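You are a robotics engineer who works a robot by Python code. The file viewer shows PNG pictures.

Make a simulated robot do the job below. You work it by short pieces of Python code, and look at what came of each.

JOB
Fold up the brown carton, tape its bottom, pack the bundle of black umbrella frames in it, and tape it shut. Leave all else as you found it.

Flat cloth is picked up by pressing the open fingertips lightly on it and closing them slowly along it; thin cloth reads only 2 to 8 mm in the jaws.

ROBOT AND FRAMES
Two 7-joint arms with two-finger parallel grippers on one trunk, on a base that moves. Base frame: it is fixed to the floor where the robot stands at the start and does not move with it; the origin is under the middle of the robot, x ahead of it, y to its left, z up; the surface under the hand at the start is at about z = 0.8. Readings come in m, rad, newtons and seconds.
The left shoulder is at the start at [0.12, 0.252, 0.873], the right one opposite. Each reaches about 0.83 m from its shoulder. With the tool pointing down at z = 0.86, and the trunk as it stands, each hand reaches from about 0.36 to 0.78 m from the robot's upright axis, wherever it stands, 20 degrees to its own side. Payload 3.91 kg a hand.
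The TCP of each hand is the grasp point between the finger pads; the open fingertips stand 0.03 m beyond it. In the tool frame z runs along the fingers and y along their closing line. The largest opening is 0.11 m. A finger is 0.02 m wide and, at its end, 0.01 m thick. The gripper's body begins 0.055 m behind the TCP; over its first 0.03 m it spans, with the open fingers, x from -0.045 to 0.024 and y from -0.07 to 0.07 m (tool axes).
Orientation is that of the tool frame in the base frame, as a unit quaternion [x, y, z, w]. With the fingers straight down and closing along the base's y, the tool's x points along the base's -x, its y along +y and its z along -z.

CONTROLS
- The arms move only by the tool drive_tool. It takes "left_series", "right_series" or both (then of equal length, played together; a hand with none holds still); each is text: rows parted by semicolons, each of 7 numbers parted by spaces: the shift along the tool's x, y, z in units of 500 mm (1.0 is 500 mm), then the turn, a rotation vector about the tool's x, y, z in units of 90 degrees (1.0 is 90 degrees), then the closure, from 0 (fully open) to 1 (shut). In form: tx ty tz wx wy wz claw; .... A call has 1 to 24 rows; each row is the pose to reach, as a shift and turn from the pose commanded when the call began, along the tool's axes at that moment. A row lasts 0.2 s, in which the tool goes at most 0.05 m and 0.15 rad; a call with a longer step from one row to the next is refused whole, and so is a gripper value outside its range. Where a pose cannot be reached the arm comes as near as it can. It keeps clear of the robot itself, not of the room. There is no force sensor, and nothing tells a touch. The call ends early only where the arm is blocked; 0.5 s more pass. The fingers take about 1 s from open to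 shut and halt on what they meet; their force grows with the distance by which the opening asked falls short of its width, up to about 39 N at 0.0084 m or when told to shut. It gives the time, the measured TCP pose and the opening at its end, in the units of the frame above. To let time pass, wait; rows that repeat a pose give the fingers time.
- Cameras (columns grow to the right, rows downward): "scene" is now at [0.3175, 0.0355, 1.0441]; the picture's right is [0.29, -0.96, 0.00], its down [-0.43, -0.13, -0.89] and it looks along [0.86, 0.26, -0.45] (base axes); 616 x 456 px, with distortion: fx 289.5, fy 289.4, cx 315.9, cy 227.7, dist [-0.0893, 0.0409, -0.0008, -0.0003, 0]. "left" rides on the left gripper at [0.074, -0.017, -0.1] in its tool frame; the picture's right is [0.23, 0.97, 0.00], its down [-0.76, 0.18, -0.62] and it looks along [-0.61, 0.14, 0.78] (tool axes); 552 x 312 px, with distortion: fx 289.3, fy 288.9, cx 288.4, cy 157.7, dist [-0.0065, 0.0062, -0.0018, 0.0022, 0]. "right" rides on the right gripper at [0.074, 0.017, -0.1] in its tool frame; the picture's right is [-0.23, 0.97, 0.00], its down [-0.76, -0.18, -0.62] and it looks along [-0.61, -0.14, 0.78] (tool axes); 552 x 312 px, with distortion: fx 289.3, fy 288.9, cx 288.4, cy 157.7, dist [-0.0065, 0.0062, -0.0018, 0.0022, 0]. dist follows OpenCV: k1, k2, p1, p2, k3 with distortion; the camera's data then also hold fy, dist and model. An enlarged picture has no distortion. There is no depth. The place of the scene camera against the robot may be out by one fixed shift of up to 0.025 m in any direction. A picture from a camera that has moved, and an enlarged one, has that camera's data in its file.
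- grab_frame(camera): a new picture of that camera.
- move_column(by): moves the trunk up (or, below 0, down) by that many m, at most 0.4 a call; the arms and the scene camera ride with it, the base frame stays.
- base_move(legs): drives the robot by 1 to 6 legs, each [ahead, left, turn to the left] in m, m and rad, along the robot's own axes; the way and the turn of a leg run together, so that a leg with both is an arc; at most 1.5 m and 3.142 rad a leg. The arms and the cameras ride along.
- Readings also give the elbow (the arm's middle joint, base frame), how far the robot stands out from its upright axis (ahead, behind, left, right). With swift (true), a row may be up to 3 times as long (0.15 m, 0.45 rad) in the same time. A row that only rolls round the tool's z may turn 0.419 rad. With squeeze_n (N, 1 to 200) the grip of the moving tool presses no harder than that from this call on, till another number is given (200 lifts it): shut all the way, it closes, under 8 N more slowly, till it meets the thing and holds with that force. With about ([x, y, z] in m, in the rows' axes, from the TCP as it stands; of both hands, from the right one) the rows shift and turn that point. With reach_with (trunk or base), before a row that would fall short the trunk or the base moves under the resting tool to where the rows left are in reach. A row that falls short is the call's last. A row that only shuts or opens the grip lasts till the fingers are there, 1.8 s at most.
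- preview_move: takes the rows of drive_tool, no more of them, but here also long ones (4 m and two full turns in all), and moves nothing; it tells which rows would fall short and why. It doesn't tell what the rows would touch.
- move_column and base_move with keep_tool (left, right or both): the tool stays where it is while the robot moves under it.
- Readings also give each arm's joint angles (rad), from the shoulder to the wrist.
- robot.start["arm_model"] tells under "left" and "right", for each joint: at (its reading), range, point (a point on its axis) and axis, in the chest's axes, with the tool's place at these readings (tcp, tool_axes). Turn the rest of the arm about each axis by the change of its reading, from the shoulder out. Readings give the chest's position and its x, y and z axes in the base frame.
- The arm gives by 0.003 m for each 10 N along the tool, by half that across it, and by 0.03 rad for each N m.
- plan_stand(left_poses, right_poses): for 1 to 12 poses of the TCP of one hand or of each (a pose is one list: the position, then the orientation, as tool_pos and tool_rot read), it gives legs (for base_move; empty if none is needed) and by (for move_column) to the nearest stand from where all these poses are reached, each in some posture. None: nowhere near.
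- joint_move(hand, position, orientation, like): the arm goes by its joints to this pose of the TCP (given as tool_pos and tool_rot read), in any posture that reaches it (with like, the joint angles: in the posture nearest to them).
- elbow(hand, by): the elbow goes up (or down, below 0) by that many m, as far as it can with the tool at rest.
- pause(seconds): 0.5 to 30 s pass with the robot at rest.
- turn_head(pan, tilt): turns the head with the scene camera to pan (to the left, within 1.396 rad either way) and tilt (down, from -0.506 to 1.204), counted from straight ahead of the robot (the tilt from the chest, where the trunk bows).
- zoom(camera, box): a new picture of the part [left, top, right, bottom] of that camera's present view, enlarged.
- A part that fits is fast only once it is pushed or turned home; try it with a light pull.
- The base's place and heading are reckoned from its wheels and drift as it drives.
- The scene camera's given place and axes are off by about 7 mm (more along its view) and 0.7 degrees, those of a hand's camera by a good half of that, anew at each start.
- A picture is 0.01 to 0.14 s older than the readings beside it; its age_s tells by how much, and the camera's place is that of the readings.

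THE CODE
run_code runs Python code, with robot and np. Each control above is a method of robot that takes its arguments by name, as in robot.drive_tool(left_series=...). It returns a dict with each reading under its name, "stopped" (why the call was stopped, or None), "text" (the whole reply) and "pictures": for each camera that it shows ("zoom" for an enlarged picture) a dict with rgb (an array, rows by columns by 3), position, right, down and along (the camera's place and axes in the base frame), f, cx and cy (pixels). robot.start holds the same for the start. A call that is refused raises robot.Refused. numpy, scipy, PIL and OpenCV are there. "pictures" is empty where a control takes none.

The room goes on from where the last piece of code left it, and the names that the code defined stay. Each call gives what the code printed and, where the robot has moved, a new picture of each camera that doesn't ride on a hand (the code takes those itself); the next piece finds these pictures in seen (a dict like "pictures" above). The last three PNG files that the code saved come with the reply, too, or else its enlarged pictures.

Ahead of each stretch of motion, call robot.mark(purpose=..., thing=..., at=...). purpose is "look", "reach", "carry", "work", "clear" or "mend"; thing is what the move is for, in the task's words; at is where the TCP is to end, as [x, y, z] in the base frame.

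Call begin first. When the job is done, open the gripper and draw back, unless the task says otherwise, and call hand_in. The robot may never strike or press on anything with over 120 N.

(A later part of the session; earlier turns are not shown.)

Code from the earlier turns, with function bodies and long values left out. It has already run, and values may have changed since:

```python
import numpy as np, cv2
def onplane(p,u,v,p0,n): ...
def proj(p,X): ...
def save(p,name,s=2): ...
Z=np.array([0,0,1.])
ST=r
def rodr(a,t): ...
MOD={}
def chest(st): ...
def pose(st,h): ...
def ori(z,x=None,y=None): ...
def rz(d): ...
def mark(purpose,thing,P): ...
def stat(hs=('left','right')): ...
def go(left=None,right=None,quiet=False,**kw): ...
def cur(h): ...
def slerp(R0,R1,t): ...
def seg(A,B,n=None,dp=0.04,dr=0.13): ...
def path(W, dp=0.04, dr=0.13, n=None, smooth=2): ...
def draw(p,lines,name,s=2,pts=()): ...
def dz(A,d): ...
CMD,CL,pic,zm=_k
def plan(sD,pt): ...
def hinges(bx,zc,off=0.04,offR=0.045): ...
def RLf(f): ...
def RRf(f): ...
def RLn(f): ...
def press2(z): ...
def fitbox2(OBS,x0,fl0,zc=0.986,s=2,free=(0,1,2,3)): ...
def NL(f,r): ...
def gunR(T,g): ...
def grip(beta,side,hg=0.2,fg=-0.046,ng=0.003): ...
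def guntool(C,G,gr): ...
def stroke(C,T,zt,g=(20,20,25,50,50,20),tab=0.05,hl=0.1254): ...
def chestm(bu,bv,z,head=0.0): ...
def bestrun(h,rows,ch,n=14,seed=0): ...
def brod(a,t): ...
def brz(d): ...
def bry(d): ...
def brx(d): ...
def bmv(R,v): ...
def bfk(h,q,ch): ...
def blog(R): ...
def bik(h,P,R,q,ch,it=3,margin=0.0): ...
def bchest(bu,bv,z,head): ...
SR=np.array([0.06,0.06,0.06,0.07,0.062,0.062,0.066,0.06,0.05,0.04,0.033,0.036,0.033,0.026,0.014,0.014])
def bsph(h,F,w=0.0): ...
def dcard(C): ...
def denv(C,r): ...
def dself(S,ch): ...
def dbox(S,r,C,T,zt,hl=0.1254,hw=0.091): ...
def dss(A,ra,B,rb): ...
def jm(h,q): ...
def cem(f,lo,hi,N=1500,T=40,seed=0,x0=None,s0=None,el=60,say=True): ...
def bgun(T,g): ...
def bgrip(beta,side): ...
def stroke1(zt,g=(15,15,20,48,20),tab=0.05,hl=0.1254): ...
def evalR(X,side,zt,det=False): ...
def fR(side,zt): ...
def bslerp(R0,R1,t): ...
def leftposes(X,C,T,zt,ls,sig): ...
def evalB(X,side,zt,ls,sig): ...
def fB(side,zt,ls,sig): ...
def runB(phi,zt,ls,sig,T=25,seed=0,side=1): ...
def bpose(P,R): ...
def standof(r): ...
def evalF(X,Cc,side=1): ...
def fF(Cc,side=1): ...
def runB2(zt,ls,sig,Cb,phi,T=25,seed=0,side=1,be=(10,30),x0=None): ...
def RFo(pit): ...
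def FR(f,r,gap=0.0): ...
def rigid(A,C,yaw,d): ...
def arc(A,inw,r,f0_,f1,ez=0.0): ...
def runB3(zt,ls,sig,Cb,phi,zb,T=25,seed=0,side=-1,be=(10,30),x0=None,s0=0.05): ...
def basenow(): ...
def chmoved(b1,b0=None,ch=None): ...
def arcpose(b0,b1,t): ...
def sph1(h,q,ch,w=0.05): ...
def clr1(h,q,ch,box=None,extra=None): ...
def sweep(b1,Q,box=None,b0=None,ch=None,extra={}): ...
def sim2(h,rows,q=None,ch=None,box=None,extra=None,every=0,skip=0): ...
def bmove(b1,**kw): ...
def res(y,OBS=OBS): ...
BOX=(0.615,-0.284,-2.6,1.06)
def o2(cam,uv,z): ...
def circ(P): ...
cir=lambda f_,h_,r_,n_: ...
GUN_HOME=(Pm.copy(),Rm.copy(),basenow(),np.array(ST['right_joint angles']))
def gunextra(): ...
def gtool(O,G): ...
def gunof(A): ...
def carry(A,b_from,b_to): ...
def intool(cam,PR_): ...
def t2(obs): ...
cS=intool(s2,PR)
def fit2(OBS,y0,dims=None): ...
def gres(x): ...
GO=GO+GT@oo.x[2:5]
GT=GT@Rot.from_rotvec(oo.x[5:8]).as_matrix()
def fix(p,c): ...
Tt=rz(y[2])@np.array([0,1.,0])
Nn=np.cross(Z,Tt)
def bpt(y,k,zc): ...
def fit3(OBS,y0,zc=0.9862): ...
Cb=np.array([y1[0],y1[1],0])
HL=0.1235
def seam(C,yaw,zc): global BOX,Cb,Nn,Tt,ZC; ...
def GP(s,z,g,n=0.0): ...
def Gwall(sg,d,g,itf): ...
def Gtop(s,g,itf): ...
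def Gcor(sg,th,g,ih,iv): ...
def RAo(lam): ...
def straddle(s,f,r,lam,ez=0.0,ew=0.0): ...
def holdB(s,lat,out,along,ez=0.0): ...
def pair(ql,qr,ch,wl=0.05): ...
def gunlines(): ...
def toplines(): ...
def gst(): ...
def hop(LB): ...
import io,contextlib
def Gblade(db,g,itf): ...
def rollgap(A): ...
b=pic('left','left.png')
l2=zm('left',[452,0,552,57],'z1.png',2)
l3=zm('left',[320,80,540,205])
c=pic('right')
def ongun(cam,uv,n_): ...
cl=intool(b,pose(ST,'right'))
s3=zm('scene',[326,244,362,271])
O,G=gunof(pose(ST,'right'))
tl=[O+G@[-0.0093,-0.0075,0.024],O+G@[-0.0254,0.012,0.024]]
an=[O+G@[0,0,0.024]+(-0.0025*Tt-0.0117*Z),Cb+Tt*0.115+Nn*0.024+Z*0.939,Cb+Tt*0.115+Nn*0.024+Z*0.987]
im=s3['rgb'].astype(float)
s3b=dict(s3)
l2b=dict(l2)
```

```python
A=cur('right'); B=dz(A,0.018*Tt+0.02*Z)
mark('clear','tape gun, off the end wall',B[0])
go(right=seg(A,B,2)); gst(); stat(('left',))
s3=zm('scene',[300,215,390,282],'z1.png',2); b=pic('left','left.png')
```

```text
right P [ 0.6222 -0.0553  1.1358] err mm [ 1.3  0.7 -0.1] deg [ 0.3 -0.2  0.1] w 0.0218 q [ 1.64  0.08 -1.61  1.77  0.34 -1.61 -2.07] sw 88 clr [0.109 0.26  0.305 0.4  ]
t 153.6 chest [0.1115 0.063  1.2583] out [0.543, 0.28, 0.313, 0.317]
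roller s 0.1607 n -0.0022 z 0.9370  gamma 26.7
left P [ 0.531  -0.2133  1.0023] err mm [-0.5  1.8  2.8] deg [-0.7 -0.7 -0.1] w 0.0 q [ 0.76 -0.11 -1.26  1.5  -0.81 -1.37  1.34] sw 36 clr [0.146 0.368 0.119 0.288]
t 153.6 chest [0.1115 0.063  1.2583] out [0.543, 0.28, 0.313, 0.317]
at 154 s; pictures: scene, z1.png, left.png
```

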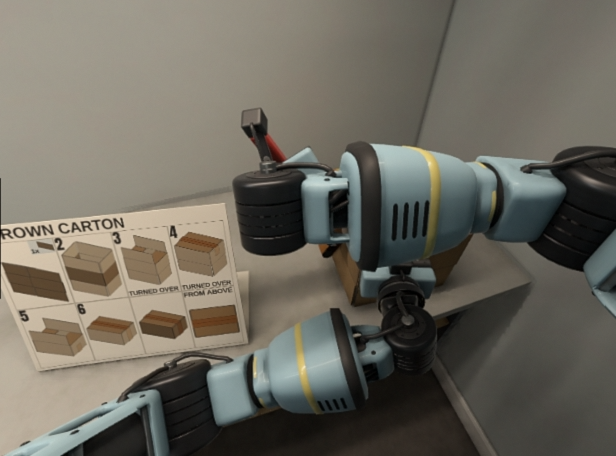

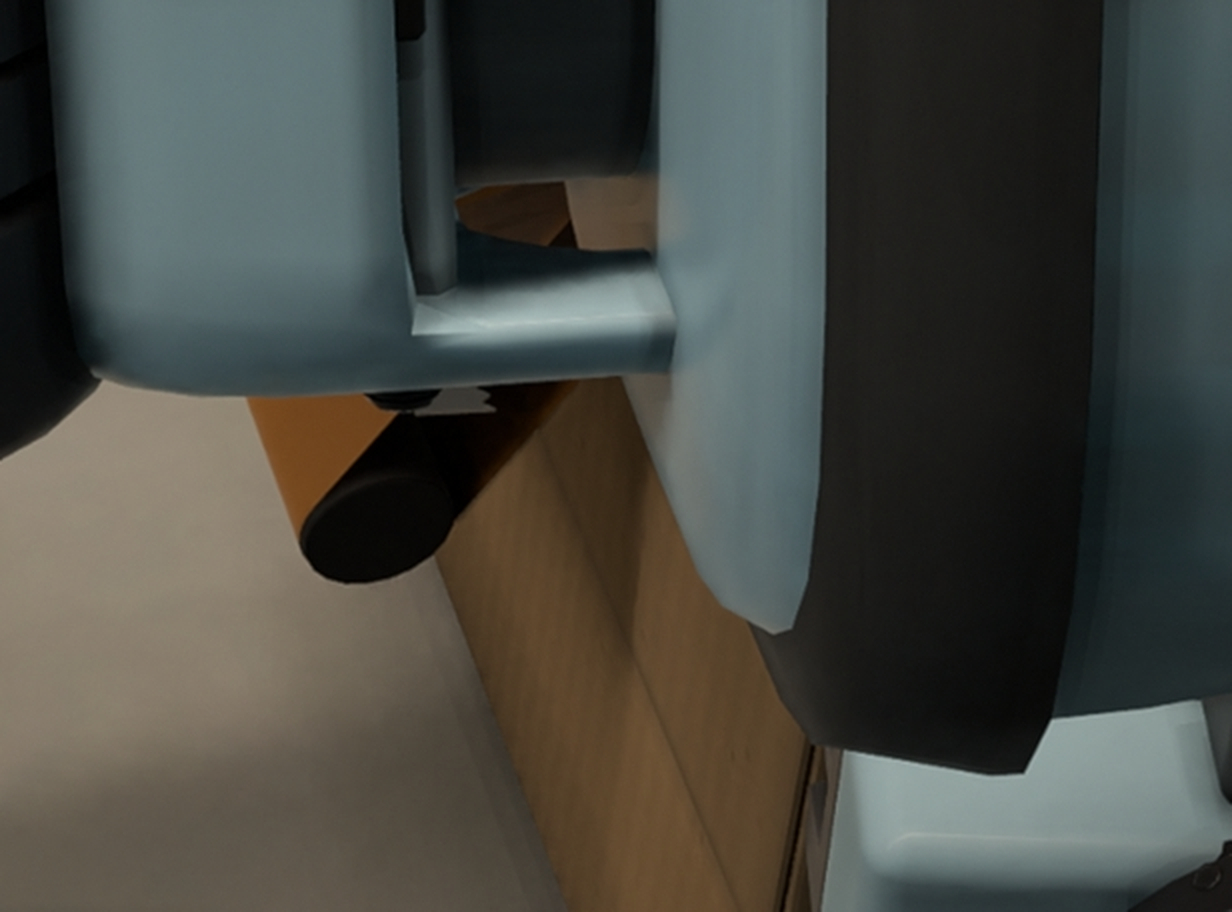

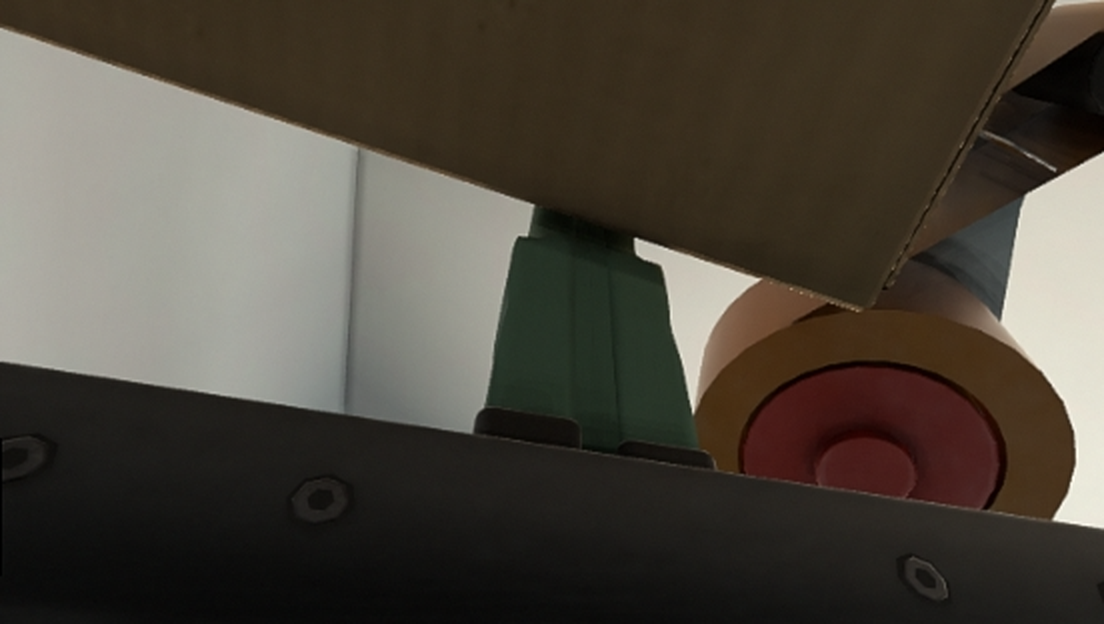

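```python
O,G=gunof(pose(ST,'right'))
def sz(cam,uv,n_=0.024):
    Xt=onplane(cam,uv[0]/2-.25,uv[1]/2-.25,O+G[:,2]*n_,G[:,2]); return np.array([(Xt-Cb)@Tt,Xt[2]])
p1,p2=sz(s3,(455,520)),sz(s3,(580,382)); print(p1,p2,'blade',sz(s3,(496,409)),'roller',sz(s3,(377,530)),'at wall',p1+(p2-p1)*(0.115-p1[0])/(p2[0]-p1[0]))
l2=zm('left',[432,0,552,110]); l2b=dict(l2); l2b['rgb']=np.clip(255*(l2['rgb']/255*1.3)**0.6,0,255).astype(np.uint8); save(l2b,'z2.png',2)
s4=zm('scene',[328,222,358,246]); l2b=dict(s4); l2b['rgb']=np.clip(255*(s4['rgb']/255*1.3)**0.6,0,255).astype(np.uint8); save(l2b,'z3.png',2)
```

```text
[0.1494 0.933 ] [0.1307 0.9603] blade [0.144 0.958] roller [0.1622 0.9347] at wall [0.115  0.9832]
at 154 s; pictures: z2.png, z3.png
```

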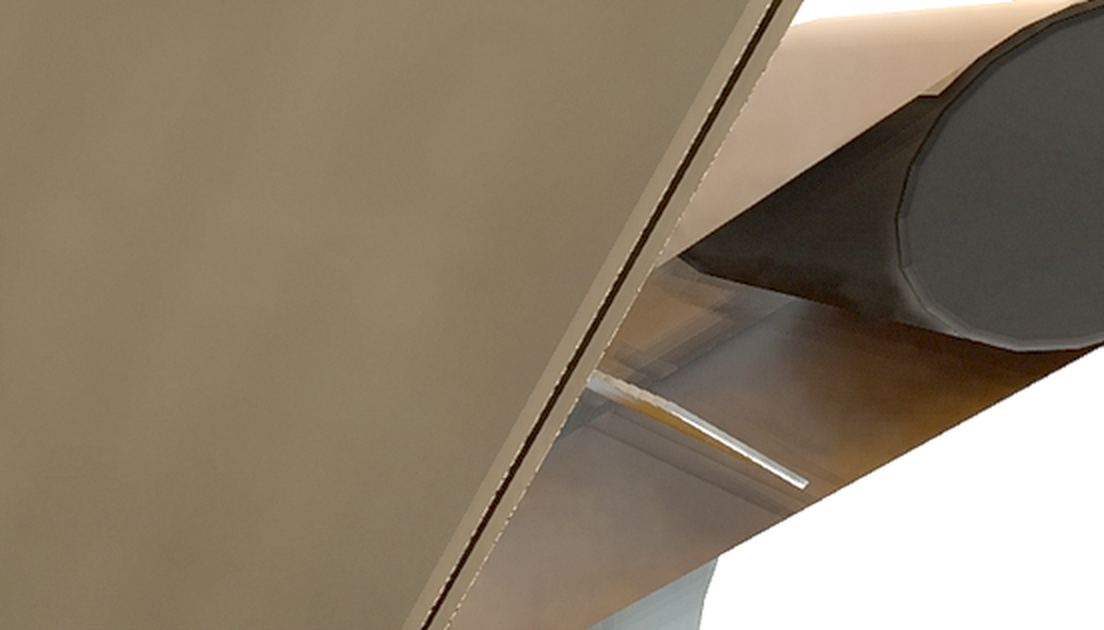

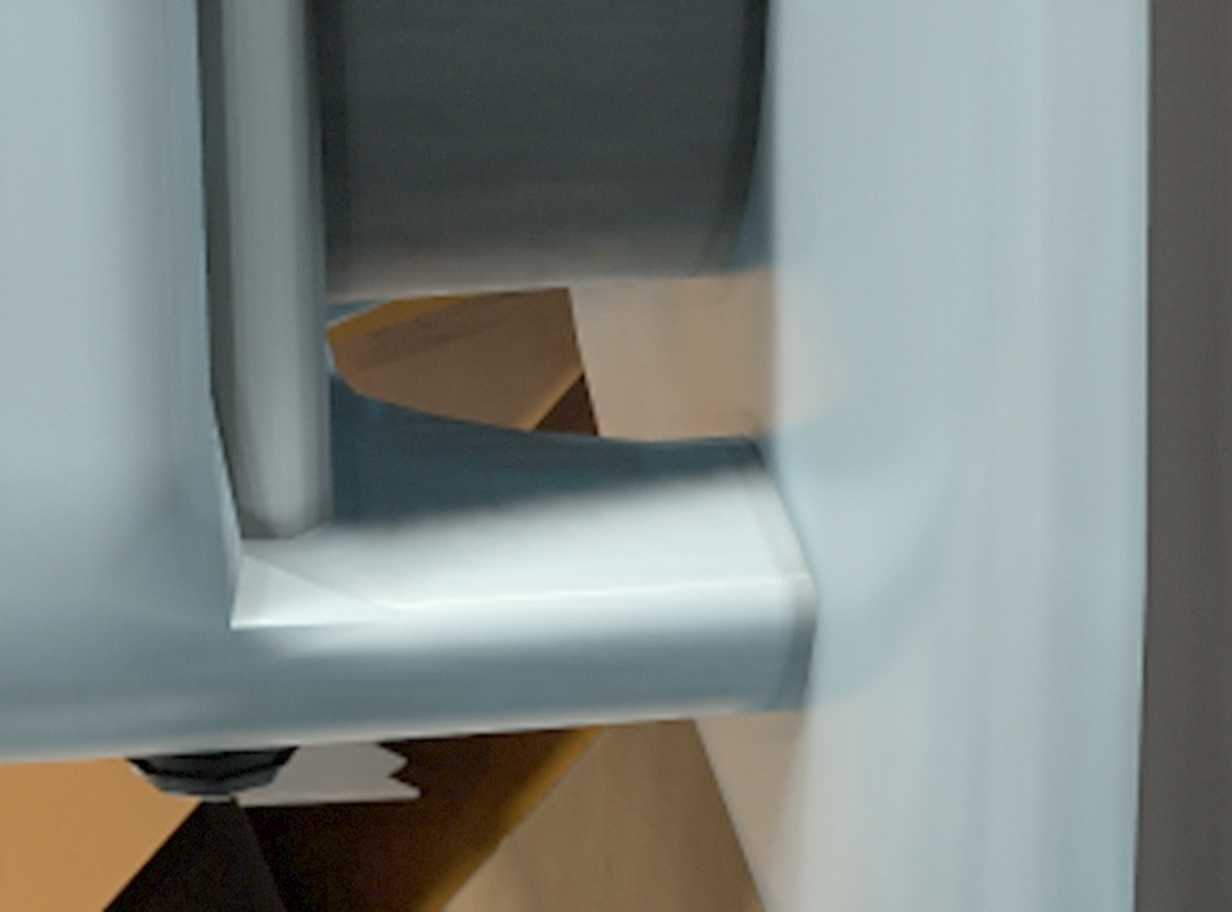

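```python
seam((Cb-0.007*Tt)[:2],-2.7,0.9862); ch=chest(ST); AL=cur('left'); qr=np.array(ST['right_joint angles'])
test=[Gwall(1,0.012,50,0.0),Gwall(1,0.05,50,0.008),Gblade(0.035,38,0),Gblade(0.035,28,0.002),Gblade(0.035,18,0.004)]
Qt=sim2('right',test,box=BOX,extra=gunextra())
for s,out,al in ((0.088,75,62),(0.08,78,68),(0.095,78,65),(0.085,72,60)):
    LB=holdB(s,0.06,out,al,-0.004); rows=path([AL,dz(AL,0.014*Z),dz(LB,0.016*Z),LB],dp=0.02)
    with contextlib.redirect_stdout(io.StringIO()): Q=sim2('left',rows,box=BOX)
    cp=LB[0]+LB[1]@[0.074,-0.017,-0.1+0.0166]; cam=dict(b); cam['position']=cp
    for k in ('right','down','along'): cam[k]=LB[1]@pose(ST,'left')[1].T@b[k]
    print(s,out,al,'cam',np.round([(cp-Cb)@Tt,(cp-Cb)@Nn,cp[2]],3),np.round(proj(cam,[Cb+Tt*HL+Nn*0.024+Z*(0.9877-d) for d in (0,0.035,0.06)])).tolist(),'hop',np.min([pair(q,qr,ch,0) for q in Q],0),'stroke',np.min([pair(Q[-1],q,ch,0) for q in Qt],0))
```

```text
right n 5 [card wall table box self joint] [ 0.057  0.205  0.1   -0.024  0.145  0.258] err 0.0000 end q [ 1.62  0.28 -1.56  1.88  0.37 -1.48 -2.01] sw 87
0.088 75 62 cam [0.13  0.182 0.948] [[376.0, 129.0], [401.0, 63.0], [423.0, 6.0]] hop [0.054 0.047] stroke [0.03  0.025]
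0.08 78 68 cam [0.123 0.179 0.942] [[393.0, 134.0], [422.0, 67.0], [448.0, 8.0]] hop [0.062 0.051] stroke [0.036 0.028]
0.095 78 65 cam [0.132 0.181 0.942] [[362.0, 122.0], [386.0, 57.0], [407.0, -0.0]] hop [0.063 0.044] stroke [0.039 0.024]
0.085 72 60 cam [0.134 0.181 0.953] [[384.0, 134.0], [409.0, 66.0], [430.0, 9.0]] hop [0.047 0.047] stroke [0.02  0.026]
at 154 s; pictures: none, as the robot has not moved
```

```python
LB=holdB(0.097,0.06,77,65,-0.004); rows=path([AL,dz(AL,0.014*Z),dz(LB,0.018*Z),LB],dp=0.02)
mark('mend','the carton, held nearer its end for the tape tab',LB[0])
go(left=rows); stat(('right',)); gst()
def lz(name='z1.png',box=(320,0,520,113)):
    global l2
    l2=zm('left',list(box)); q=dict(l2); q['rgb']=np.clip(255*(l2['rgb']/255*1.2)**0.7,0,255).astype(np.uint8); save(q,name,2); return l2
b=pic('left','left.png'); lz()
```

```text
left P [ 0.5349 -0.1754  1.0032] err mm [-0.2  1.1  3.6] deg [-0.5 -0.7  0.1] w 0.0 q [ 0.75  0.07 -1.25  1.74 -0.67 -1.29  1.24] sw 39 clr [0.13  0.419 0.113 0.474]
t 154.8 chest [0.1114 0.0629 1.258 ] out [0.543, 0.28, 0.318, 0.317]
right P [ 0.6221 -0.0552  1.1357] err mm [ 1.2  0.9 -0.2] deg [ 0.3 -0.2  0.1] w 0.0218 q [ 1.64  0.08 -1.61  1.76  0.34 -1.61 -2.07] sw 88 clr [0.109 0.26  0.305 0.4  ]
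t 154.8 chest [0.1114 0.0629 1.258 ] out [0.543, 0.28, 0.318, 0.317]
roller s 0.1678 n -0.0020 z 0.9369  gamma 26.7
at 155 s; pictures: scene, left.png, z1.png
```

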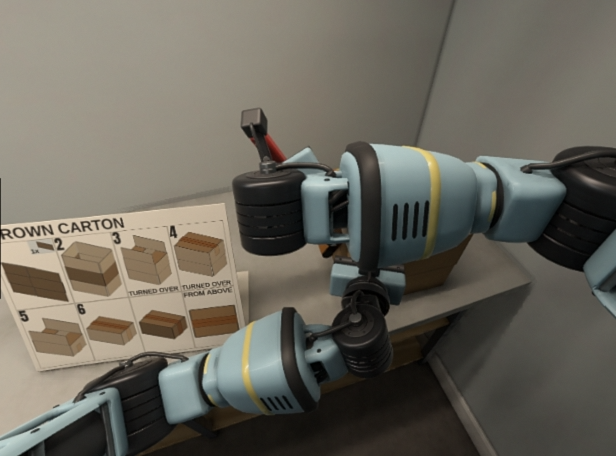

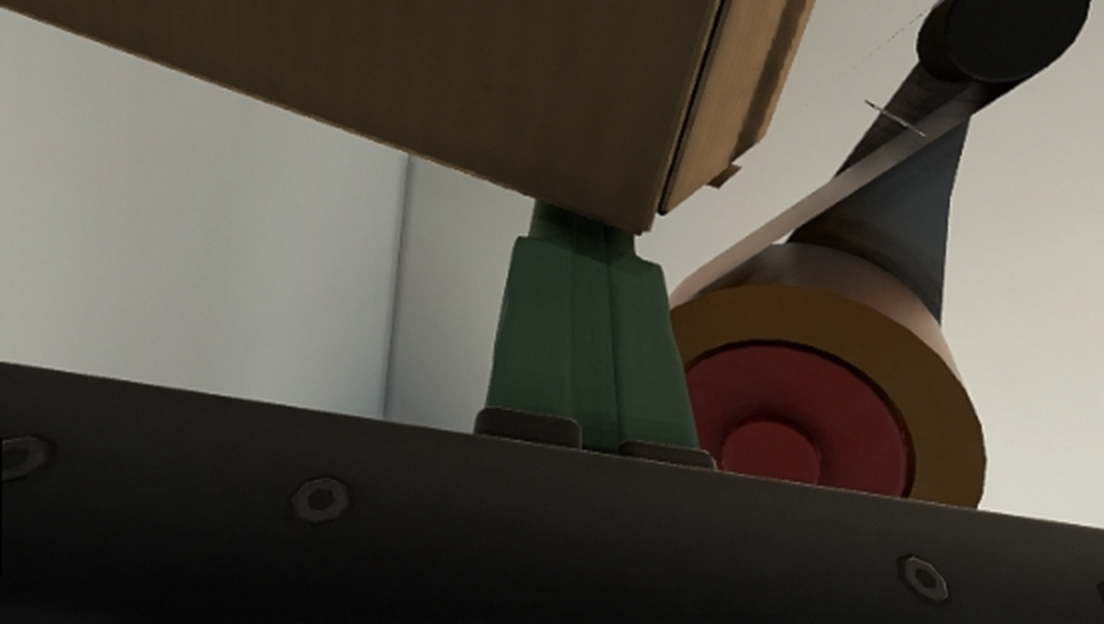

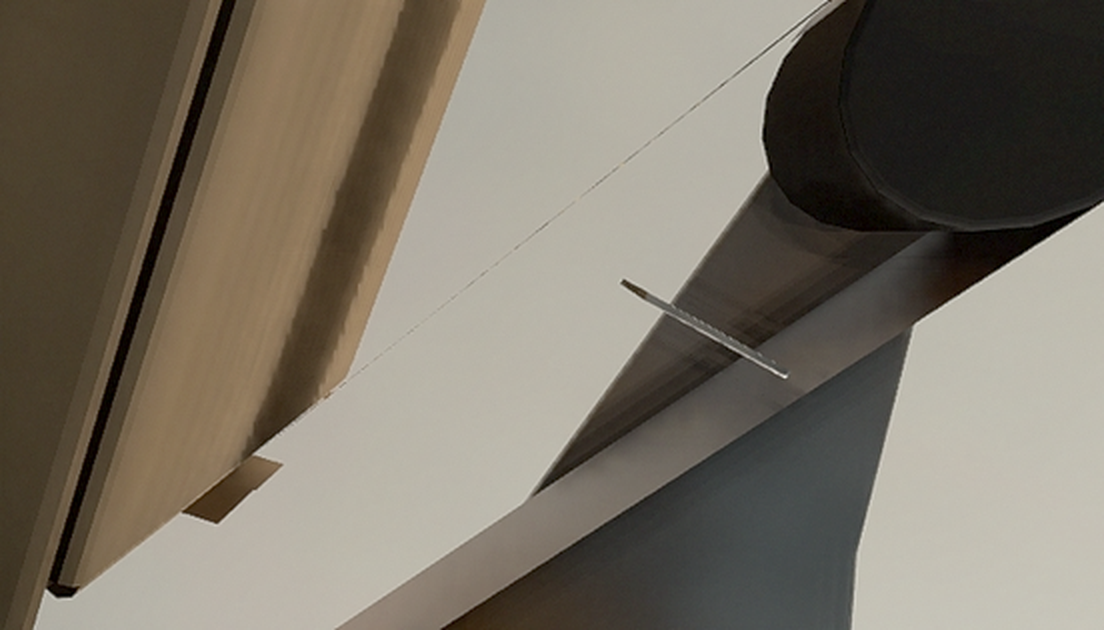

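```python
A=cur('right')
rows=path([A,Gwall(1,0.025,44,-0.018),Gwall(1,0.012,49,0.0)],dr=0.14)+[Gwall(1,d,49,0.0095) for d in (0.011,0.02,0.03,0.04)]
mark('mend','tape, down the end wall of the carton',rows[-1][0])
go(right=rows); gst(); stat(('left',))
lz(); draw(l2,gunlines()+toplines(),'z2.png')
```

```text
right P [ 0.6225 -0.0219  1.1067] err mm [0.2 4.6 0.8] deg [ 1.4 -0.3  0.4] w 0.0218 q [ 1.68 -0.11 -1.8   1.61  0.3  -1.72 -2.2 ] sw 97 clr [0.078 0.321 0.256 0.288]
t 156.7 chest [0.1118 0.0634 1.2578] out [0.531, 0.28, 0.319, 0.312]
roller s 0.1345 n -0.0016 z 0.9452  gamma 47.6
left P [ 0.5334 -0.1746  1.0037] err mm [-1.7  1.9  4.1] deg [-0.6 -0.8  0.1] w 0.0 q [ 0.75  0.07 -1.25  1.74 -0.68 -1.29  1.24] sw 39 clr [0.13  0.42  0.113 0.474]
t 156.7 chest [0.1118 0.0634 1.2578] out [0.531, 0.28, 0.319, 0.312]
at 157 s; pictures: scene, z1.png, z2.png
```

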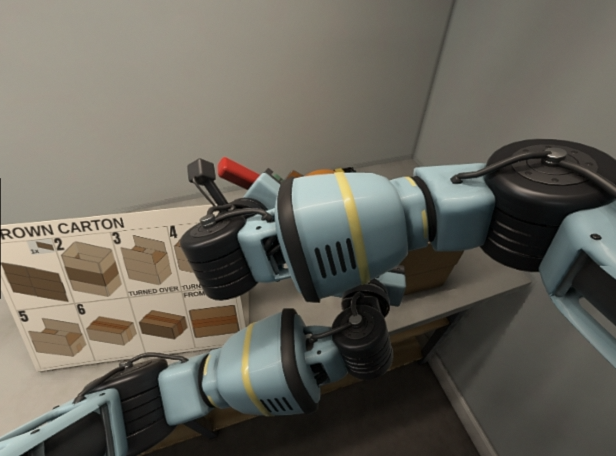

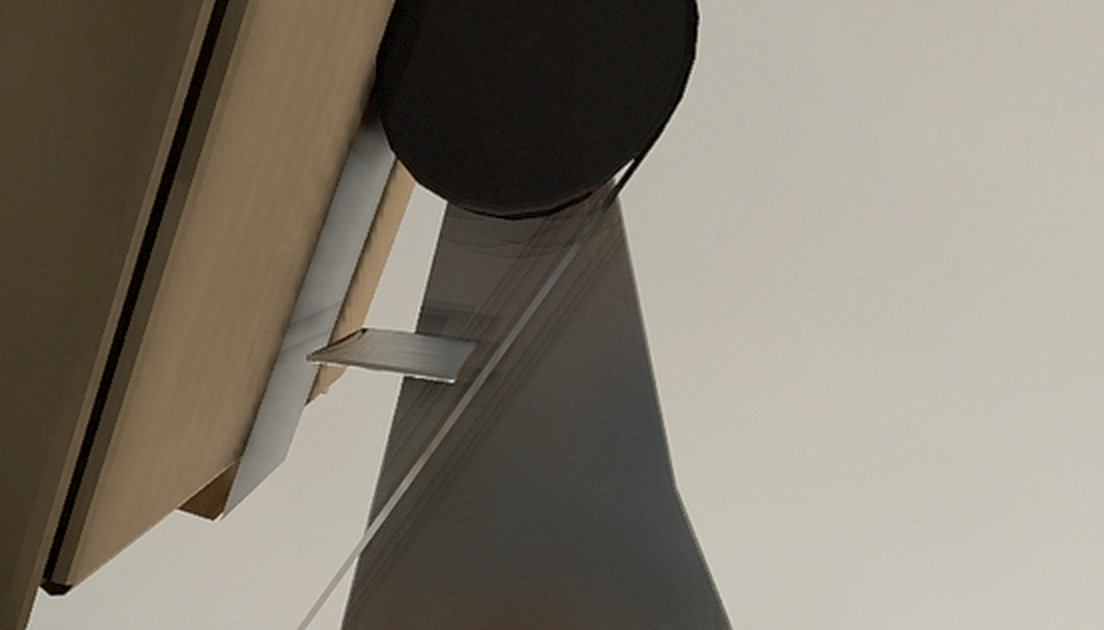

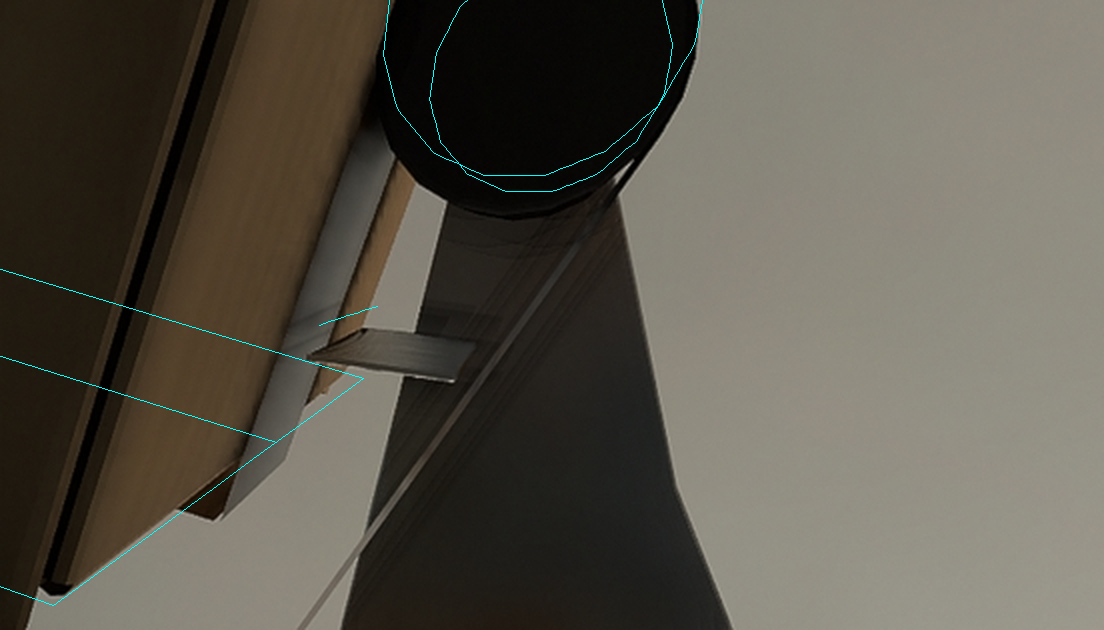

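```python
rows=[Gwall(1,0.05,48,0.0095),Gwall(1,0.059,46,0.0095),Gwall(1,0.06,41,0.0085)]
mark('work','tape, cut at the end wall',rows[-1][0])
go(right=rows); gst(); stat(('left',))
lz(); b=pic('left','left.png')
```

```text
right P [ 0.6208 -0.0457  1.105 ] err mm [-0.4  3.1  1.4] deg [ 1.2 -0.2  0.4] w 0.0218 q [ 1.65 -0.01 -1.75  1.69  0.3  -1.66 -2.13] sw 94 clr [0.088 0.288 0.261 0.344]
t 157.7 chest [0.1118 0.063  1.2579] out [0.539, 0.28, 0.318, 0.309]
roller s 0.1340 n -0.0007 z 0.9267  gamma 39.7
left P [ 0.5334 -0.1749  1.0037] err mm [-1.7  1.6  4.1] deg [-0.7 -0.8 -0. ] w 0.0 q [ 0.75  0.07 -1.25  1.74 -0.68 -1.29  1.24] sw 39 clr [0.13  0.419 0.113 0.474]
t 157.7 chest [0.1118 0.063  1.2579] out [0.539, 0.28, 0.318, 0.309]
at 158 s; pictures: scene, z1.png, left.png
```

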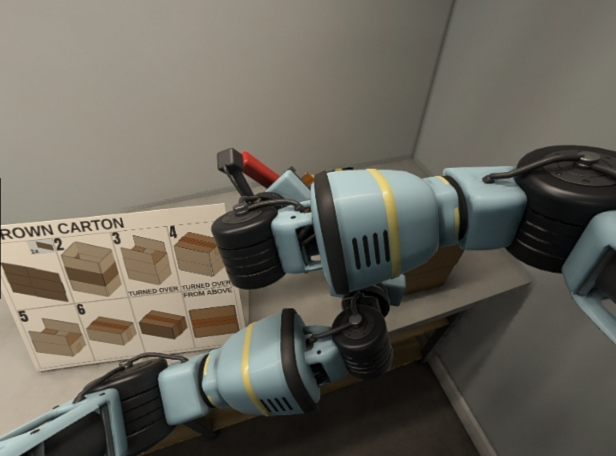

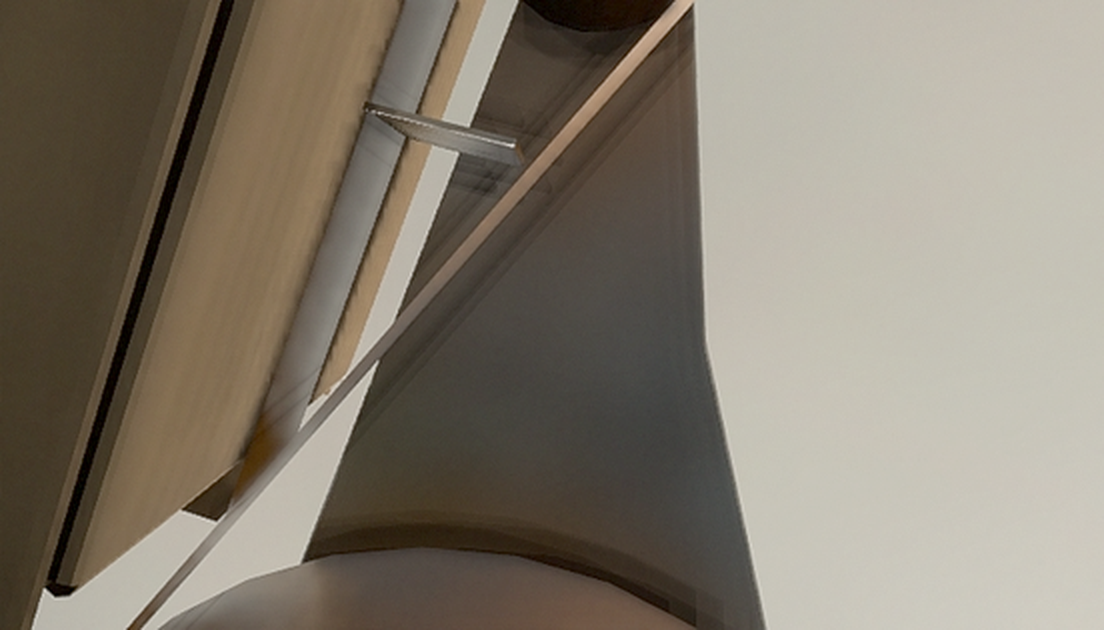

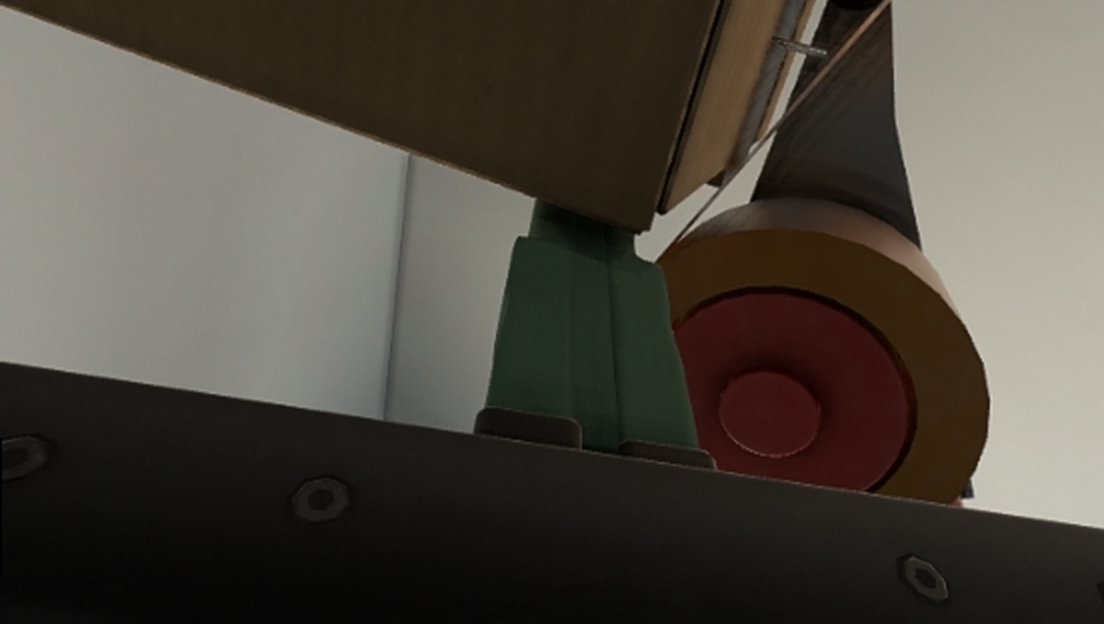

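```python
rows=[Gblade(0.034,36,0.0085),Gblade(0.0335,31,0.0085)]
go(right=rows); gst(); stat(('left',))
lz(); s3=zm('scene',[315,225,395,300],'z2.png',2)
```

```text
right P [ 0.6203 -0.0757  1.1264] err mm [0.4 1.8 2.5] deg [ 1.  -0.3  0. ] w 0.0218 q [ 1.65  0.12 -1.66  1.78  0.33 -1.6  -2.07] sw 91 clr [0.111 0.249 0.29  0.407]
t 158.5 chest [0.1116 0.0629 1.2579] out [0.548, 0.28, 0.318, 0.322]
roller s 0.1357 n -0.0014 z 0.9320  gamma 30.0
left P [ 0.5333 -0.1751  1.0037] err mm [-1.8  1.4  4.1] deg [-0.6 -0.9  0.1] w 0.0 q [ 0.75  0.07 -1.25  1.74 -0.68 -1.29  1.24] sw 39 clr [0.13  0.419 0.113 0.474]
t 158.5 chest [0.1116 0.0629 1.2579] out [0.548, 0.28, 0.318, 0.322]
at 158 s; pictures: scene, z1.png, z2.png
```

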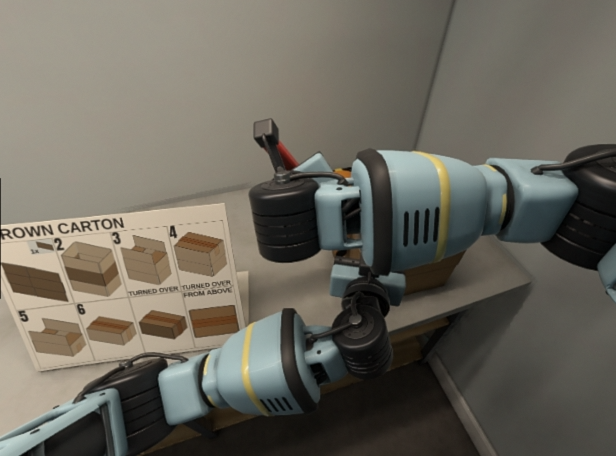

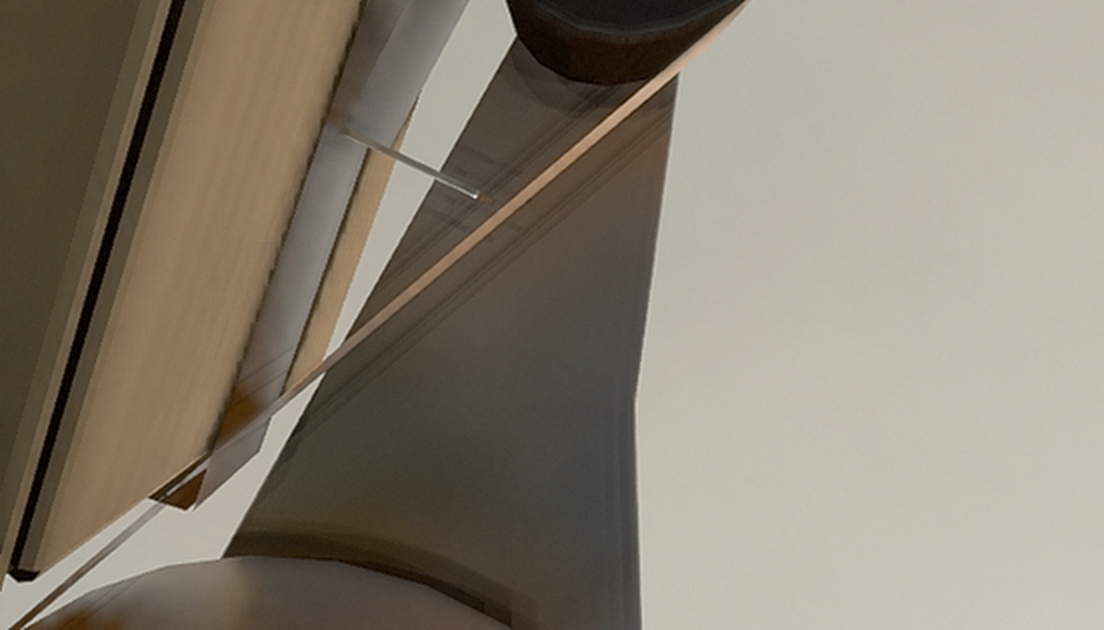

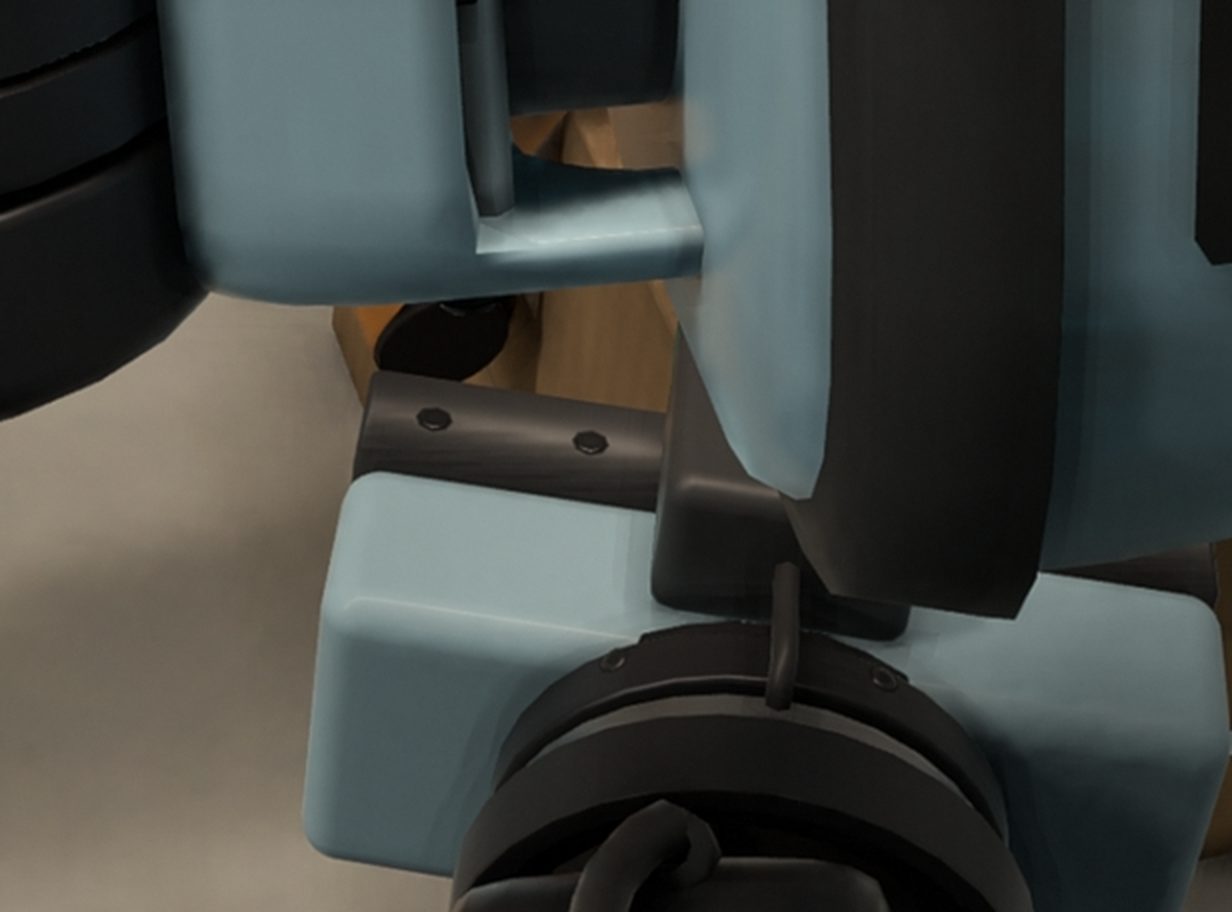

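```python
A=cur('right'); B=dz(A,0.026*Tt+0.012*Z)
mark('clear','tape gun, off the end wall',B[0])
go(right=seg(A,B,2)); gst()
lz(); s3=zm('scene',[305,215,385,290],'z2.png',2)
```

```text
right P [ 0.6208 -0.0494  1.1385] err mm [-0.3  2.1  2.6] deg [ 0.1 -0.3 -0.3] w 0.0218 q [ 1.67  0.04 -1.64  1.74  0.35 -1.64 -2.09] sw 91 clr [0.105 0.272 0.303 0.366]
t 159.2 chest [0.1118 0.0633 1.2579] out [0.54, 0.28, 0.319, 0.312]
roller s 0.1590 n -0.0001 z 0.9453  gamma 30.9
at 159 s; pictures: scene, z1.png, z2.png
```

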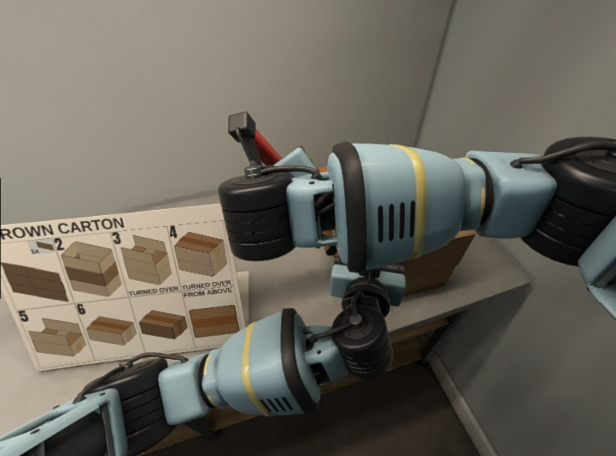

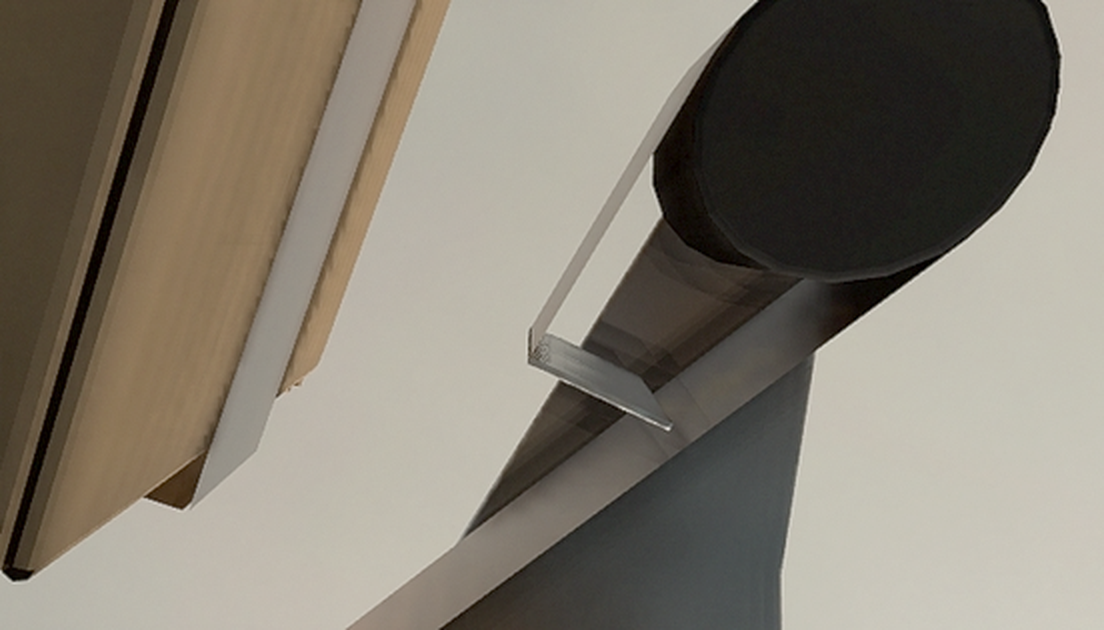

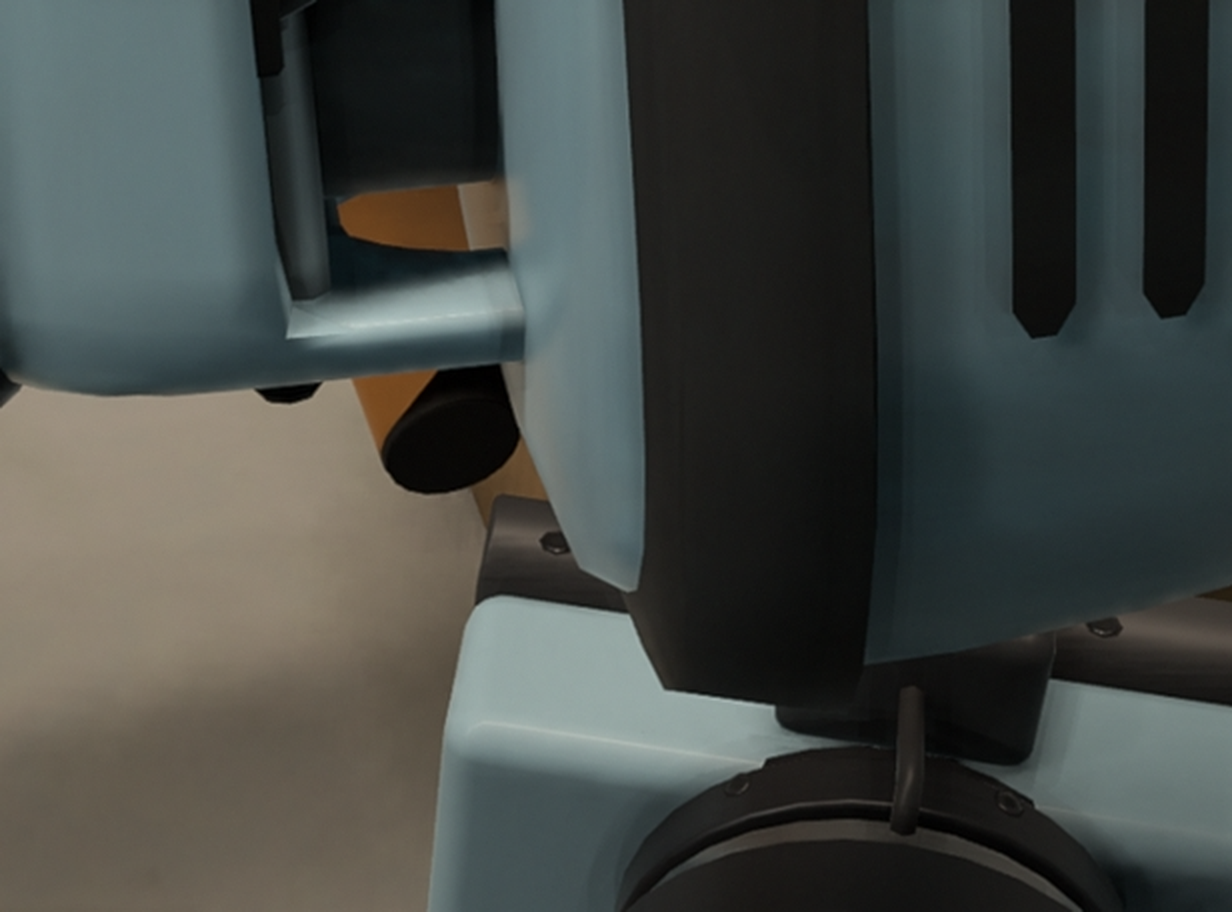

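```python
seam((Cb-0.0025*Tt)[:2],-2.7,0.9862); ch=chest(ST)
Pm,Rm=GUN_HOME[:2]
def park(tcp,yaw): return (np.array([tcp[0],tcp[1],Pm[2]]),rz(yaw)@Rm,1.0)
PK=park((0.555,-0.065),-93); print('gun at',np.round(gunof(PK)[0],3),np.round(gunof(PK)[1],2))
AR=cur('right'); AL=cur('left')
Rmid=slerp(slerp(AR[1],Rm,0.75),rz(-30)@Rm,0.5)
WR=[AR,(AR[0]+[-0.01,-0.04,0.07],slerp(AR[1],Rmid,0.15),1.0),(np.array([0.58,-0.2,1.2]),Rmid,1.0),(np.array([0.56,-0.11,1.12]),slerp(Rmid,PK[1],0.8),1.0),dz(PK,[0,0,0.14]),dz(PK,[0,0,0.025])]
rr=path(WR,dr=0.145,dp=0.04); QR=sim2('right',rr,box=BOX,extra=gunextra(),every=3)
LW=(np.array([0.43,0.11,1.0]),ori([0.85,-0.5,-0.15],x=[0.5,0.85,0]),0.55)
WL=[AL,dz(AL,[-0.01,0,0.018]),(AL[0]+[-0.08,0.05,0.01],slerp(AL[1],LW[1],0.15),0.9),LW]
rl=path(WL,n=14); QL=sim2('left',rl,box=BOX,every=3)
print([pair(QL[min(i,len(QL)-1)],q,ch).min() for i,q in enumerate(QR)])
```

```text
gun at [ 0.762 -0.099  0.828] [[-0.03 -1.    0.01]
 [-1.    0.03  0.01]
 [ 0.01  0.01  1.  ]]
0 [ 1.69  0.08 -1.54  1.76  0.45 -1.71 -2.07] sw 88 [0.126 0.266 0.138 0.007 0.166 0.301] e 0.0000
3 [ 1.67  0.08 -1.31  1.68  0.65 -1.88 -1.92] sw 78 [0.141 0.263 0.164 0.038 0.163 0.132] e 0.0000
6 [ 1.64  0.09 -1.15  1.56  0.82 -1.98 -1.71] sw 69 [0.108 0.26  0.188 0.072 0.182 0.03 ] e 0.0000
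9 [ 1.64  0.14 -1.07  1.46  1.06 -1.98 -1.44] sw 65 [0.084 0.242 0.227 0.088 0.21  0.03 ] e 0.0002
12 [ 1.58  0.19 -0.94  1.41  1.19 -1.98 -1.15] sw 57 [0.06  0.228 0.27  0.109 0.239 0.032] e 0.0000
15 [ 1.47  0.23 -0.81  1.46  1.23 -1.94 -0.78] sw 50 [0.045 0.216 0.291 0.127 0.258 0.067] e 0.0000
18 [ 1.35  0.24 -0.76  1.61  1.15 -1.87 -0.33] sw 46 [0.073 0.214 0.285 0.13  0.256 0.136] e 0.0000
21 [ 1.24  0.2  -0.8   1.77  0.94 -1.84  0.16] sw 45 [0.063 0.23  0.259 0.118 0.23  0.164] e 0.0000
24 [ 1.08  0.13 -0.92  1.83  0.62 -1.8   0.61] sw 43 [0.048 0.256 0.189 0.075 0.197 0.204] e 0.0000
27 [ 0.89  0.11 -1.06  1.72  0.38 -1.6   0.77] sw 42 [0.063 0.262 0.075 0.032 0.177 0.405] e 0.0000
right n 30 [card wall table box self joint] [ 0.043  0.213 -0.004  0.007  0.16   0.03 ] err 0.0002 end q [ 0.8   0.12 -1.12  1.57  0.3  -1.4   0.78] sw 41
0 [ 0.74  0.08 -1.28  1.84 -0.67 -1.38  1.15] sw 38 [0.137 0.435 0.116 0.011 0.101 0.481] e 0.0000
3 [ 0.71  0.23 -1.45  2.08 -0.75 -1.55  0.87] sw 42 [0.136 0.501 0.11  0.067 0.059 0.429] e 0.0000
6 [ 0.74  0.41 -1.58  2.26 -0.8  -1.64  0.6 ] sw 48 [0.133 0.557 0.121 0.124 0.034 0.248] e 0.0000
9 [ 0.78  0.59 -1.72  2.41 -0.87 -1.67  0.34] sw 54 [0.141 0.544 0.145 0.184 0.03  0.103] e 0.0000
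12 [ 0.7   0.8  -1.77  2.48 -1.03 -1.58  0.08] sw 57 [0.136 0.563 0.156 0.24  0.045 0.03 ] e 0.0089
left n 14 [card wall table box self joint] [0.133 0.435 0.109 0.011 0.028 0.03 ] err 0.0155 end q [ 0.51  0.89 -1.62  2.48 -1.12 -1.45 -0.03] sw 53
[np.float64(0.048), np.float64(0.055), np.float64(0.055), np.float64(0.052), np.float64(0.048), np.float64(0.046), np.float64(0.048), np.float64(0.054), np.float64(0.064), np.float64(0.078), np.float64(0.098), np.float64(0.121), np.float64(0.149), np.float64(0.179), np.float64(0.196), np.float64(0.199), np.float64(0.2), np.float64(0.202), np.float64(0.203), np.float64(0.203), np.float64(0.203), np.float64(0.202), np.float64(0.199), np.float64(0.195), np.float64(0.176), np.float64(0.145), np.float64(0.119), np.float64(0.102), np.float64(0.097), np.float64(0.105)]
at 159 s; pictures: none, as the robot has not moved
```

```python
def rotT(th): return rodr(Tt,np.radians(th))     # positive: the top goes away from the robot
def chop(sg,th,axle,gap,p0=10,psi=30,w=0.05,xs=1):
    z=np.cos(np.radians(psi))*(-Nn*np.cos(np.radians(p0))-Z*np.sin(np.radians(p0)))-sg*np.sin(np.radians(psi))*Tt
    R=rotT(th)@ori(z,x=xs*sg*Tt); tip=np.array(axle)+sg*Tt*(HL+gap+0.01*np.cos(np.radians(psi)))
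    return (tip-0.03*R[:,2],R,1-w/0.11)
def pinch(th,P,yaw=0,xs=1,c=1.0):
    R=rotT(th)@ori(-Nn*np.cos(np.radians(yaw))+Tt*np.sin(np.radians(yaw)),y=xs*Z); return (np.array(P,float),R,c)
print(rotT(90)@Z)
def evalSeq(X,seqs):
    ch=bchest(X[:,0],X[:,1],X[:,2],X[:,3]); N=len(X); out=[]; X=X.copy()
    for j,(h,seq) in enumerate(seqs):
        q=X[:,4+7*j:11+7*j]; M=[]
        for i,(P,R,c) in enumerate(seq):
            q,e,F=bik(h,np.tile(P,(N,1)),np.tile(R,(N,1,1)),q,ch,it=8 if i==0 else 3)
            if i==0: X[:,4+7*j:11+7*j]=q
            S=bsph(h,F); a=denv(S[:,:10],SR[:10]); a2=denv(S[:,:6],SR[:6])
            M.append(np.stack([a[0],a2[1],a[2]+0.03,dself(S,ch),0.25*jm(h,q),0.2*(q[:,3]-0.35),0.1-10*e],1))
        out.append(np.stack(M,1).min(1))
    return np.stack(out,1),X
def optSeq(seqs,lo,hi,T=25,q0=None):
    L=list(lo); H=list(hi)
    for h,_ in seqs: L+=list(MOD[h]['rng'][:,0]); H+=list(MOD[h]['rng'][:,1])
    def f(X):
        M,X=evalSeq(X,seqs); a=M.reshape(len(X),-1); return a.min(1)+0.1*np.minimum(a,0.1).mean(1),X
    x0=None if q0 is None else np.r_[(np.array(lo)+hi)/2,np.concatenate(q0)]
    x=cem(f,L,H,N=300,T=T,el=30,x0=x0,s0=np.r_[[0.3]*4,[0.06]*(7*len(seqs))]); M,_=evalSeq(x[None],seqs); print('stand',np.round(x[:4],3))
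    for j,(h,_) in enumerate(seqs): print(h,np.round(x[4+7*j:11+7*j],2),np.round(M[0,j],3))
    return x
ax=lambda th: Cb+Z*np.interp(th,[0,30,60,90],[0.933,0.97,0.955,0.889])
seqs=[('left',[chop(1,t,ax(t),0) for t in (0,30,60,90)]),('right',[chop(-1,t,ax(t),0) for t in (0,30,60,90)]),('right',[dz(PK,[0,0,0.2]),PK]),
      ('right',[pinch(t,[np.interp(t,[0,90],[0.51,0.70]),-0.29,np.interp(t,[0,45,90],[0.974,1.03,0.968])],10) for t in (0,30,60,90)])]
xs_=optSeq(seqs,[-0.1,-0.2,1.0,-20],[0.16,0.1,1.258,20],T=40,q0=[[0.75,0.07,-1.25,1.74,-0.68,-1.29,-0.3],[0.7,0.3,-0.8,1.7,-0.8,-1.0,2.0],[1.0,0.1,-1,1.7,0.4,-1.6,0.8],[0.7,0.3,-0.8,1.7,-0.8,-1.0,2.0]])
```

```text
[ 0.9989 -0.0471  0.    ]
gens 130 best 0.0541
stand [ 0.074 -0.112  1.258 -1.651]
left [ 0.37  0.02 -0.56  1.6   0.06 -0.35 -1.42] [0.046 0.502 0.138 0.115 0.046 0.053 0.095]
right [ 0.21  0.22  0.24  1.66 -1.78  0.8   0.53] [0.524 0.046 0.146 0.204 0.046 0.086 0.065]
right [ 1.47  0.06 -1.43  1.57  0.83 -1.62  1.4 ] [0.123 0.196 0.144 0.199 0.096 0.182 0.1  ]
right [-0.07  0.13 -0.27  2.08 -0.49 -0.3   2.11] [0.332 0.1   0.176 0.101 0.089 0.046 0.076]
at 159 s; pictures: none, as the robot has not moved
```

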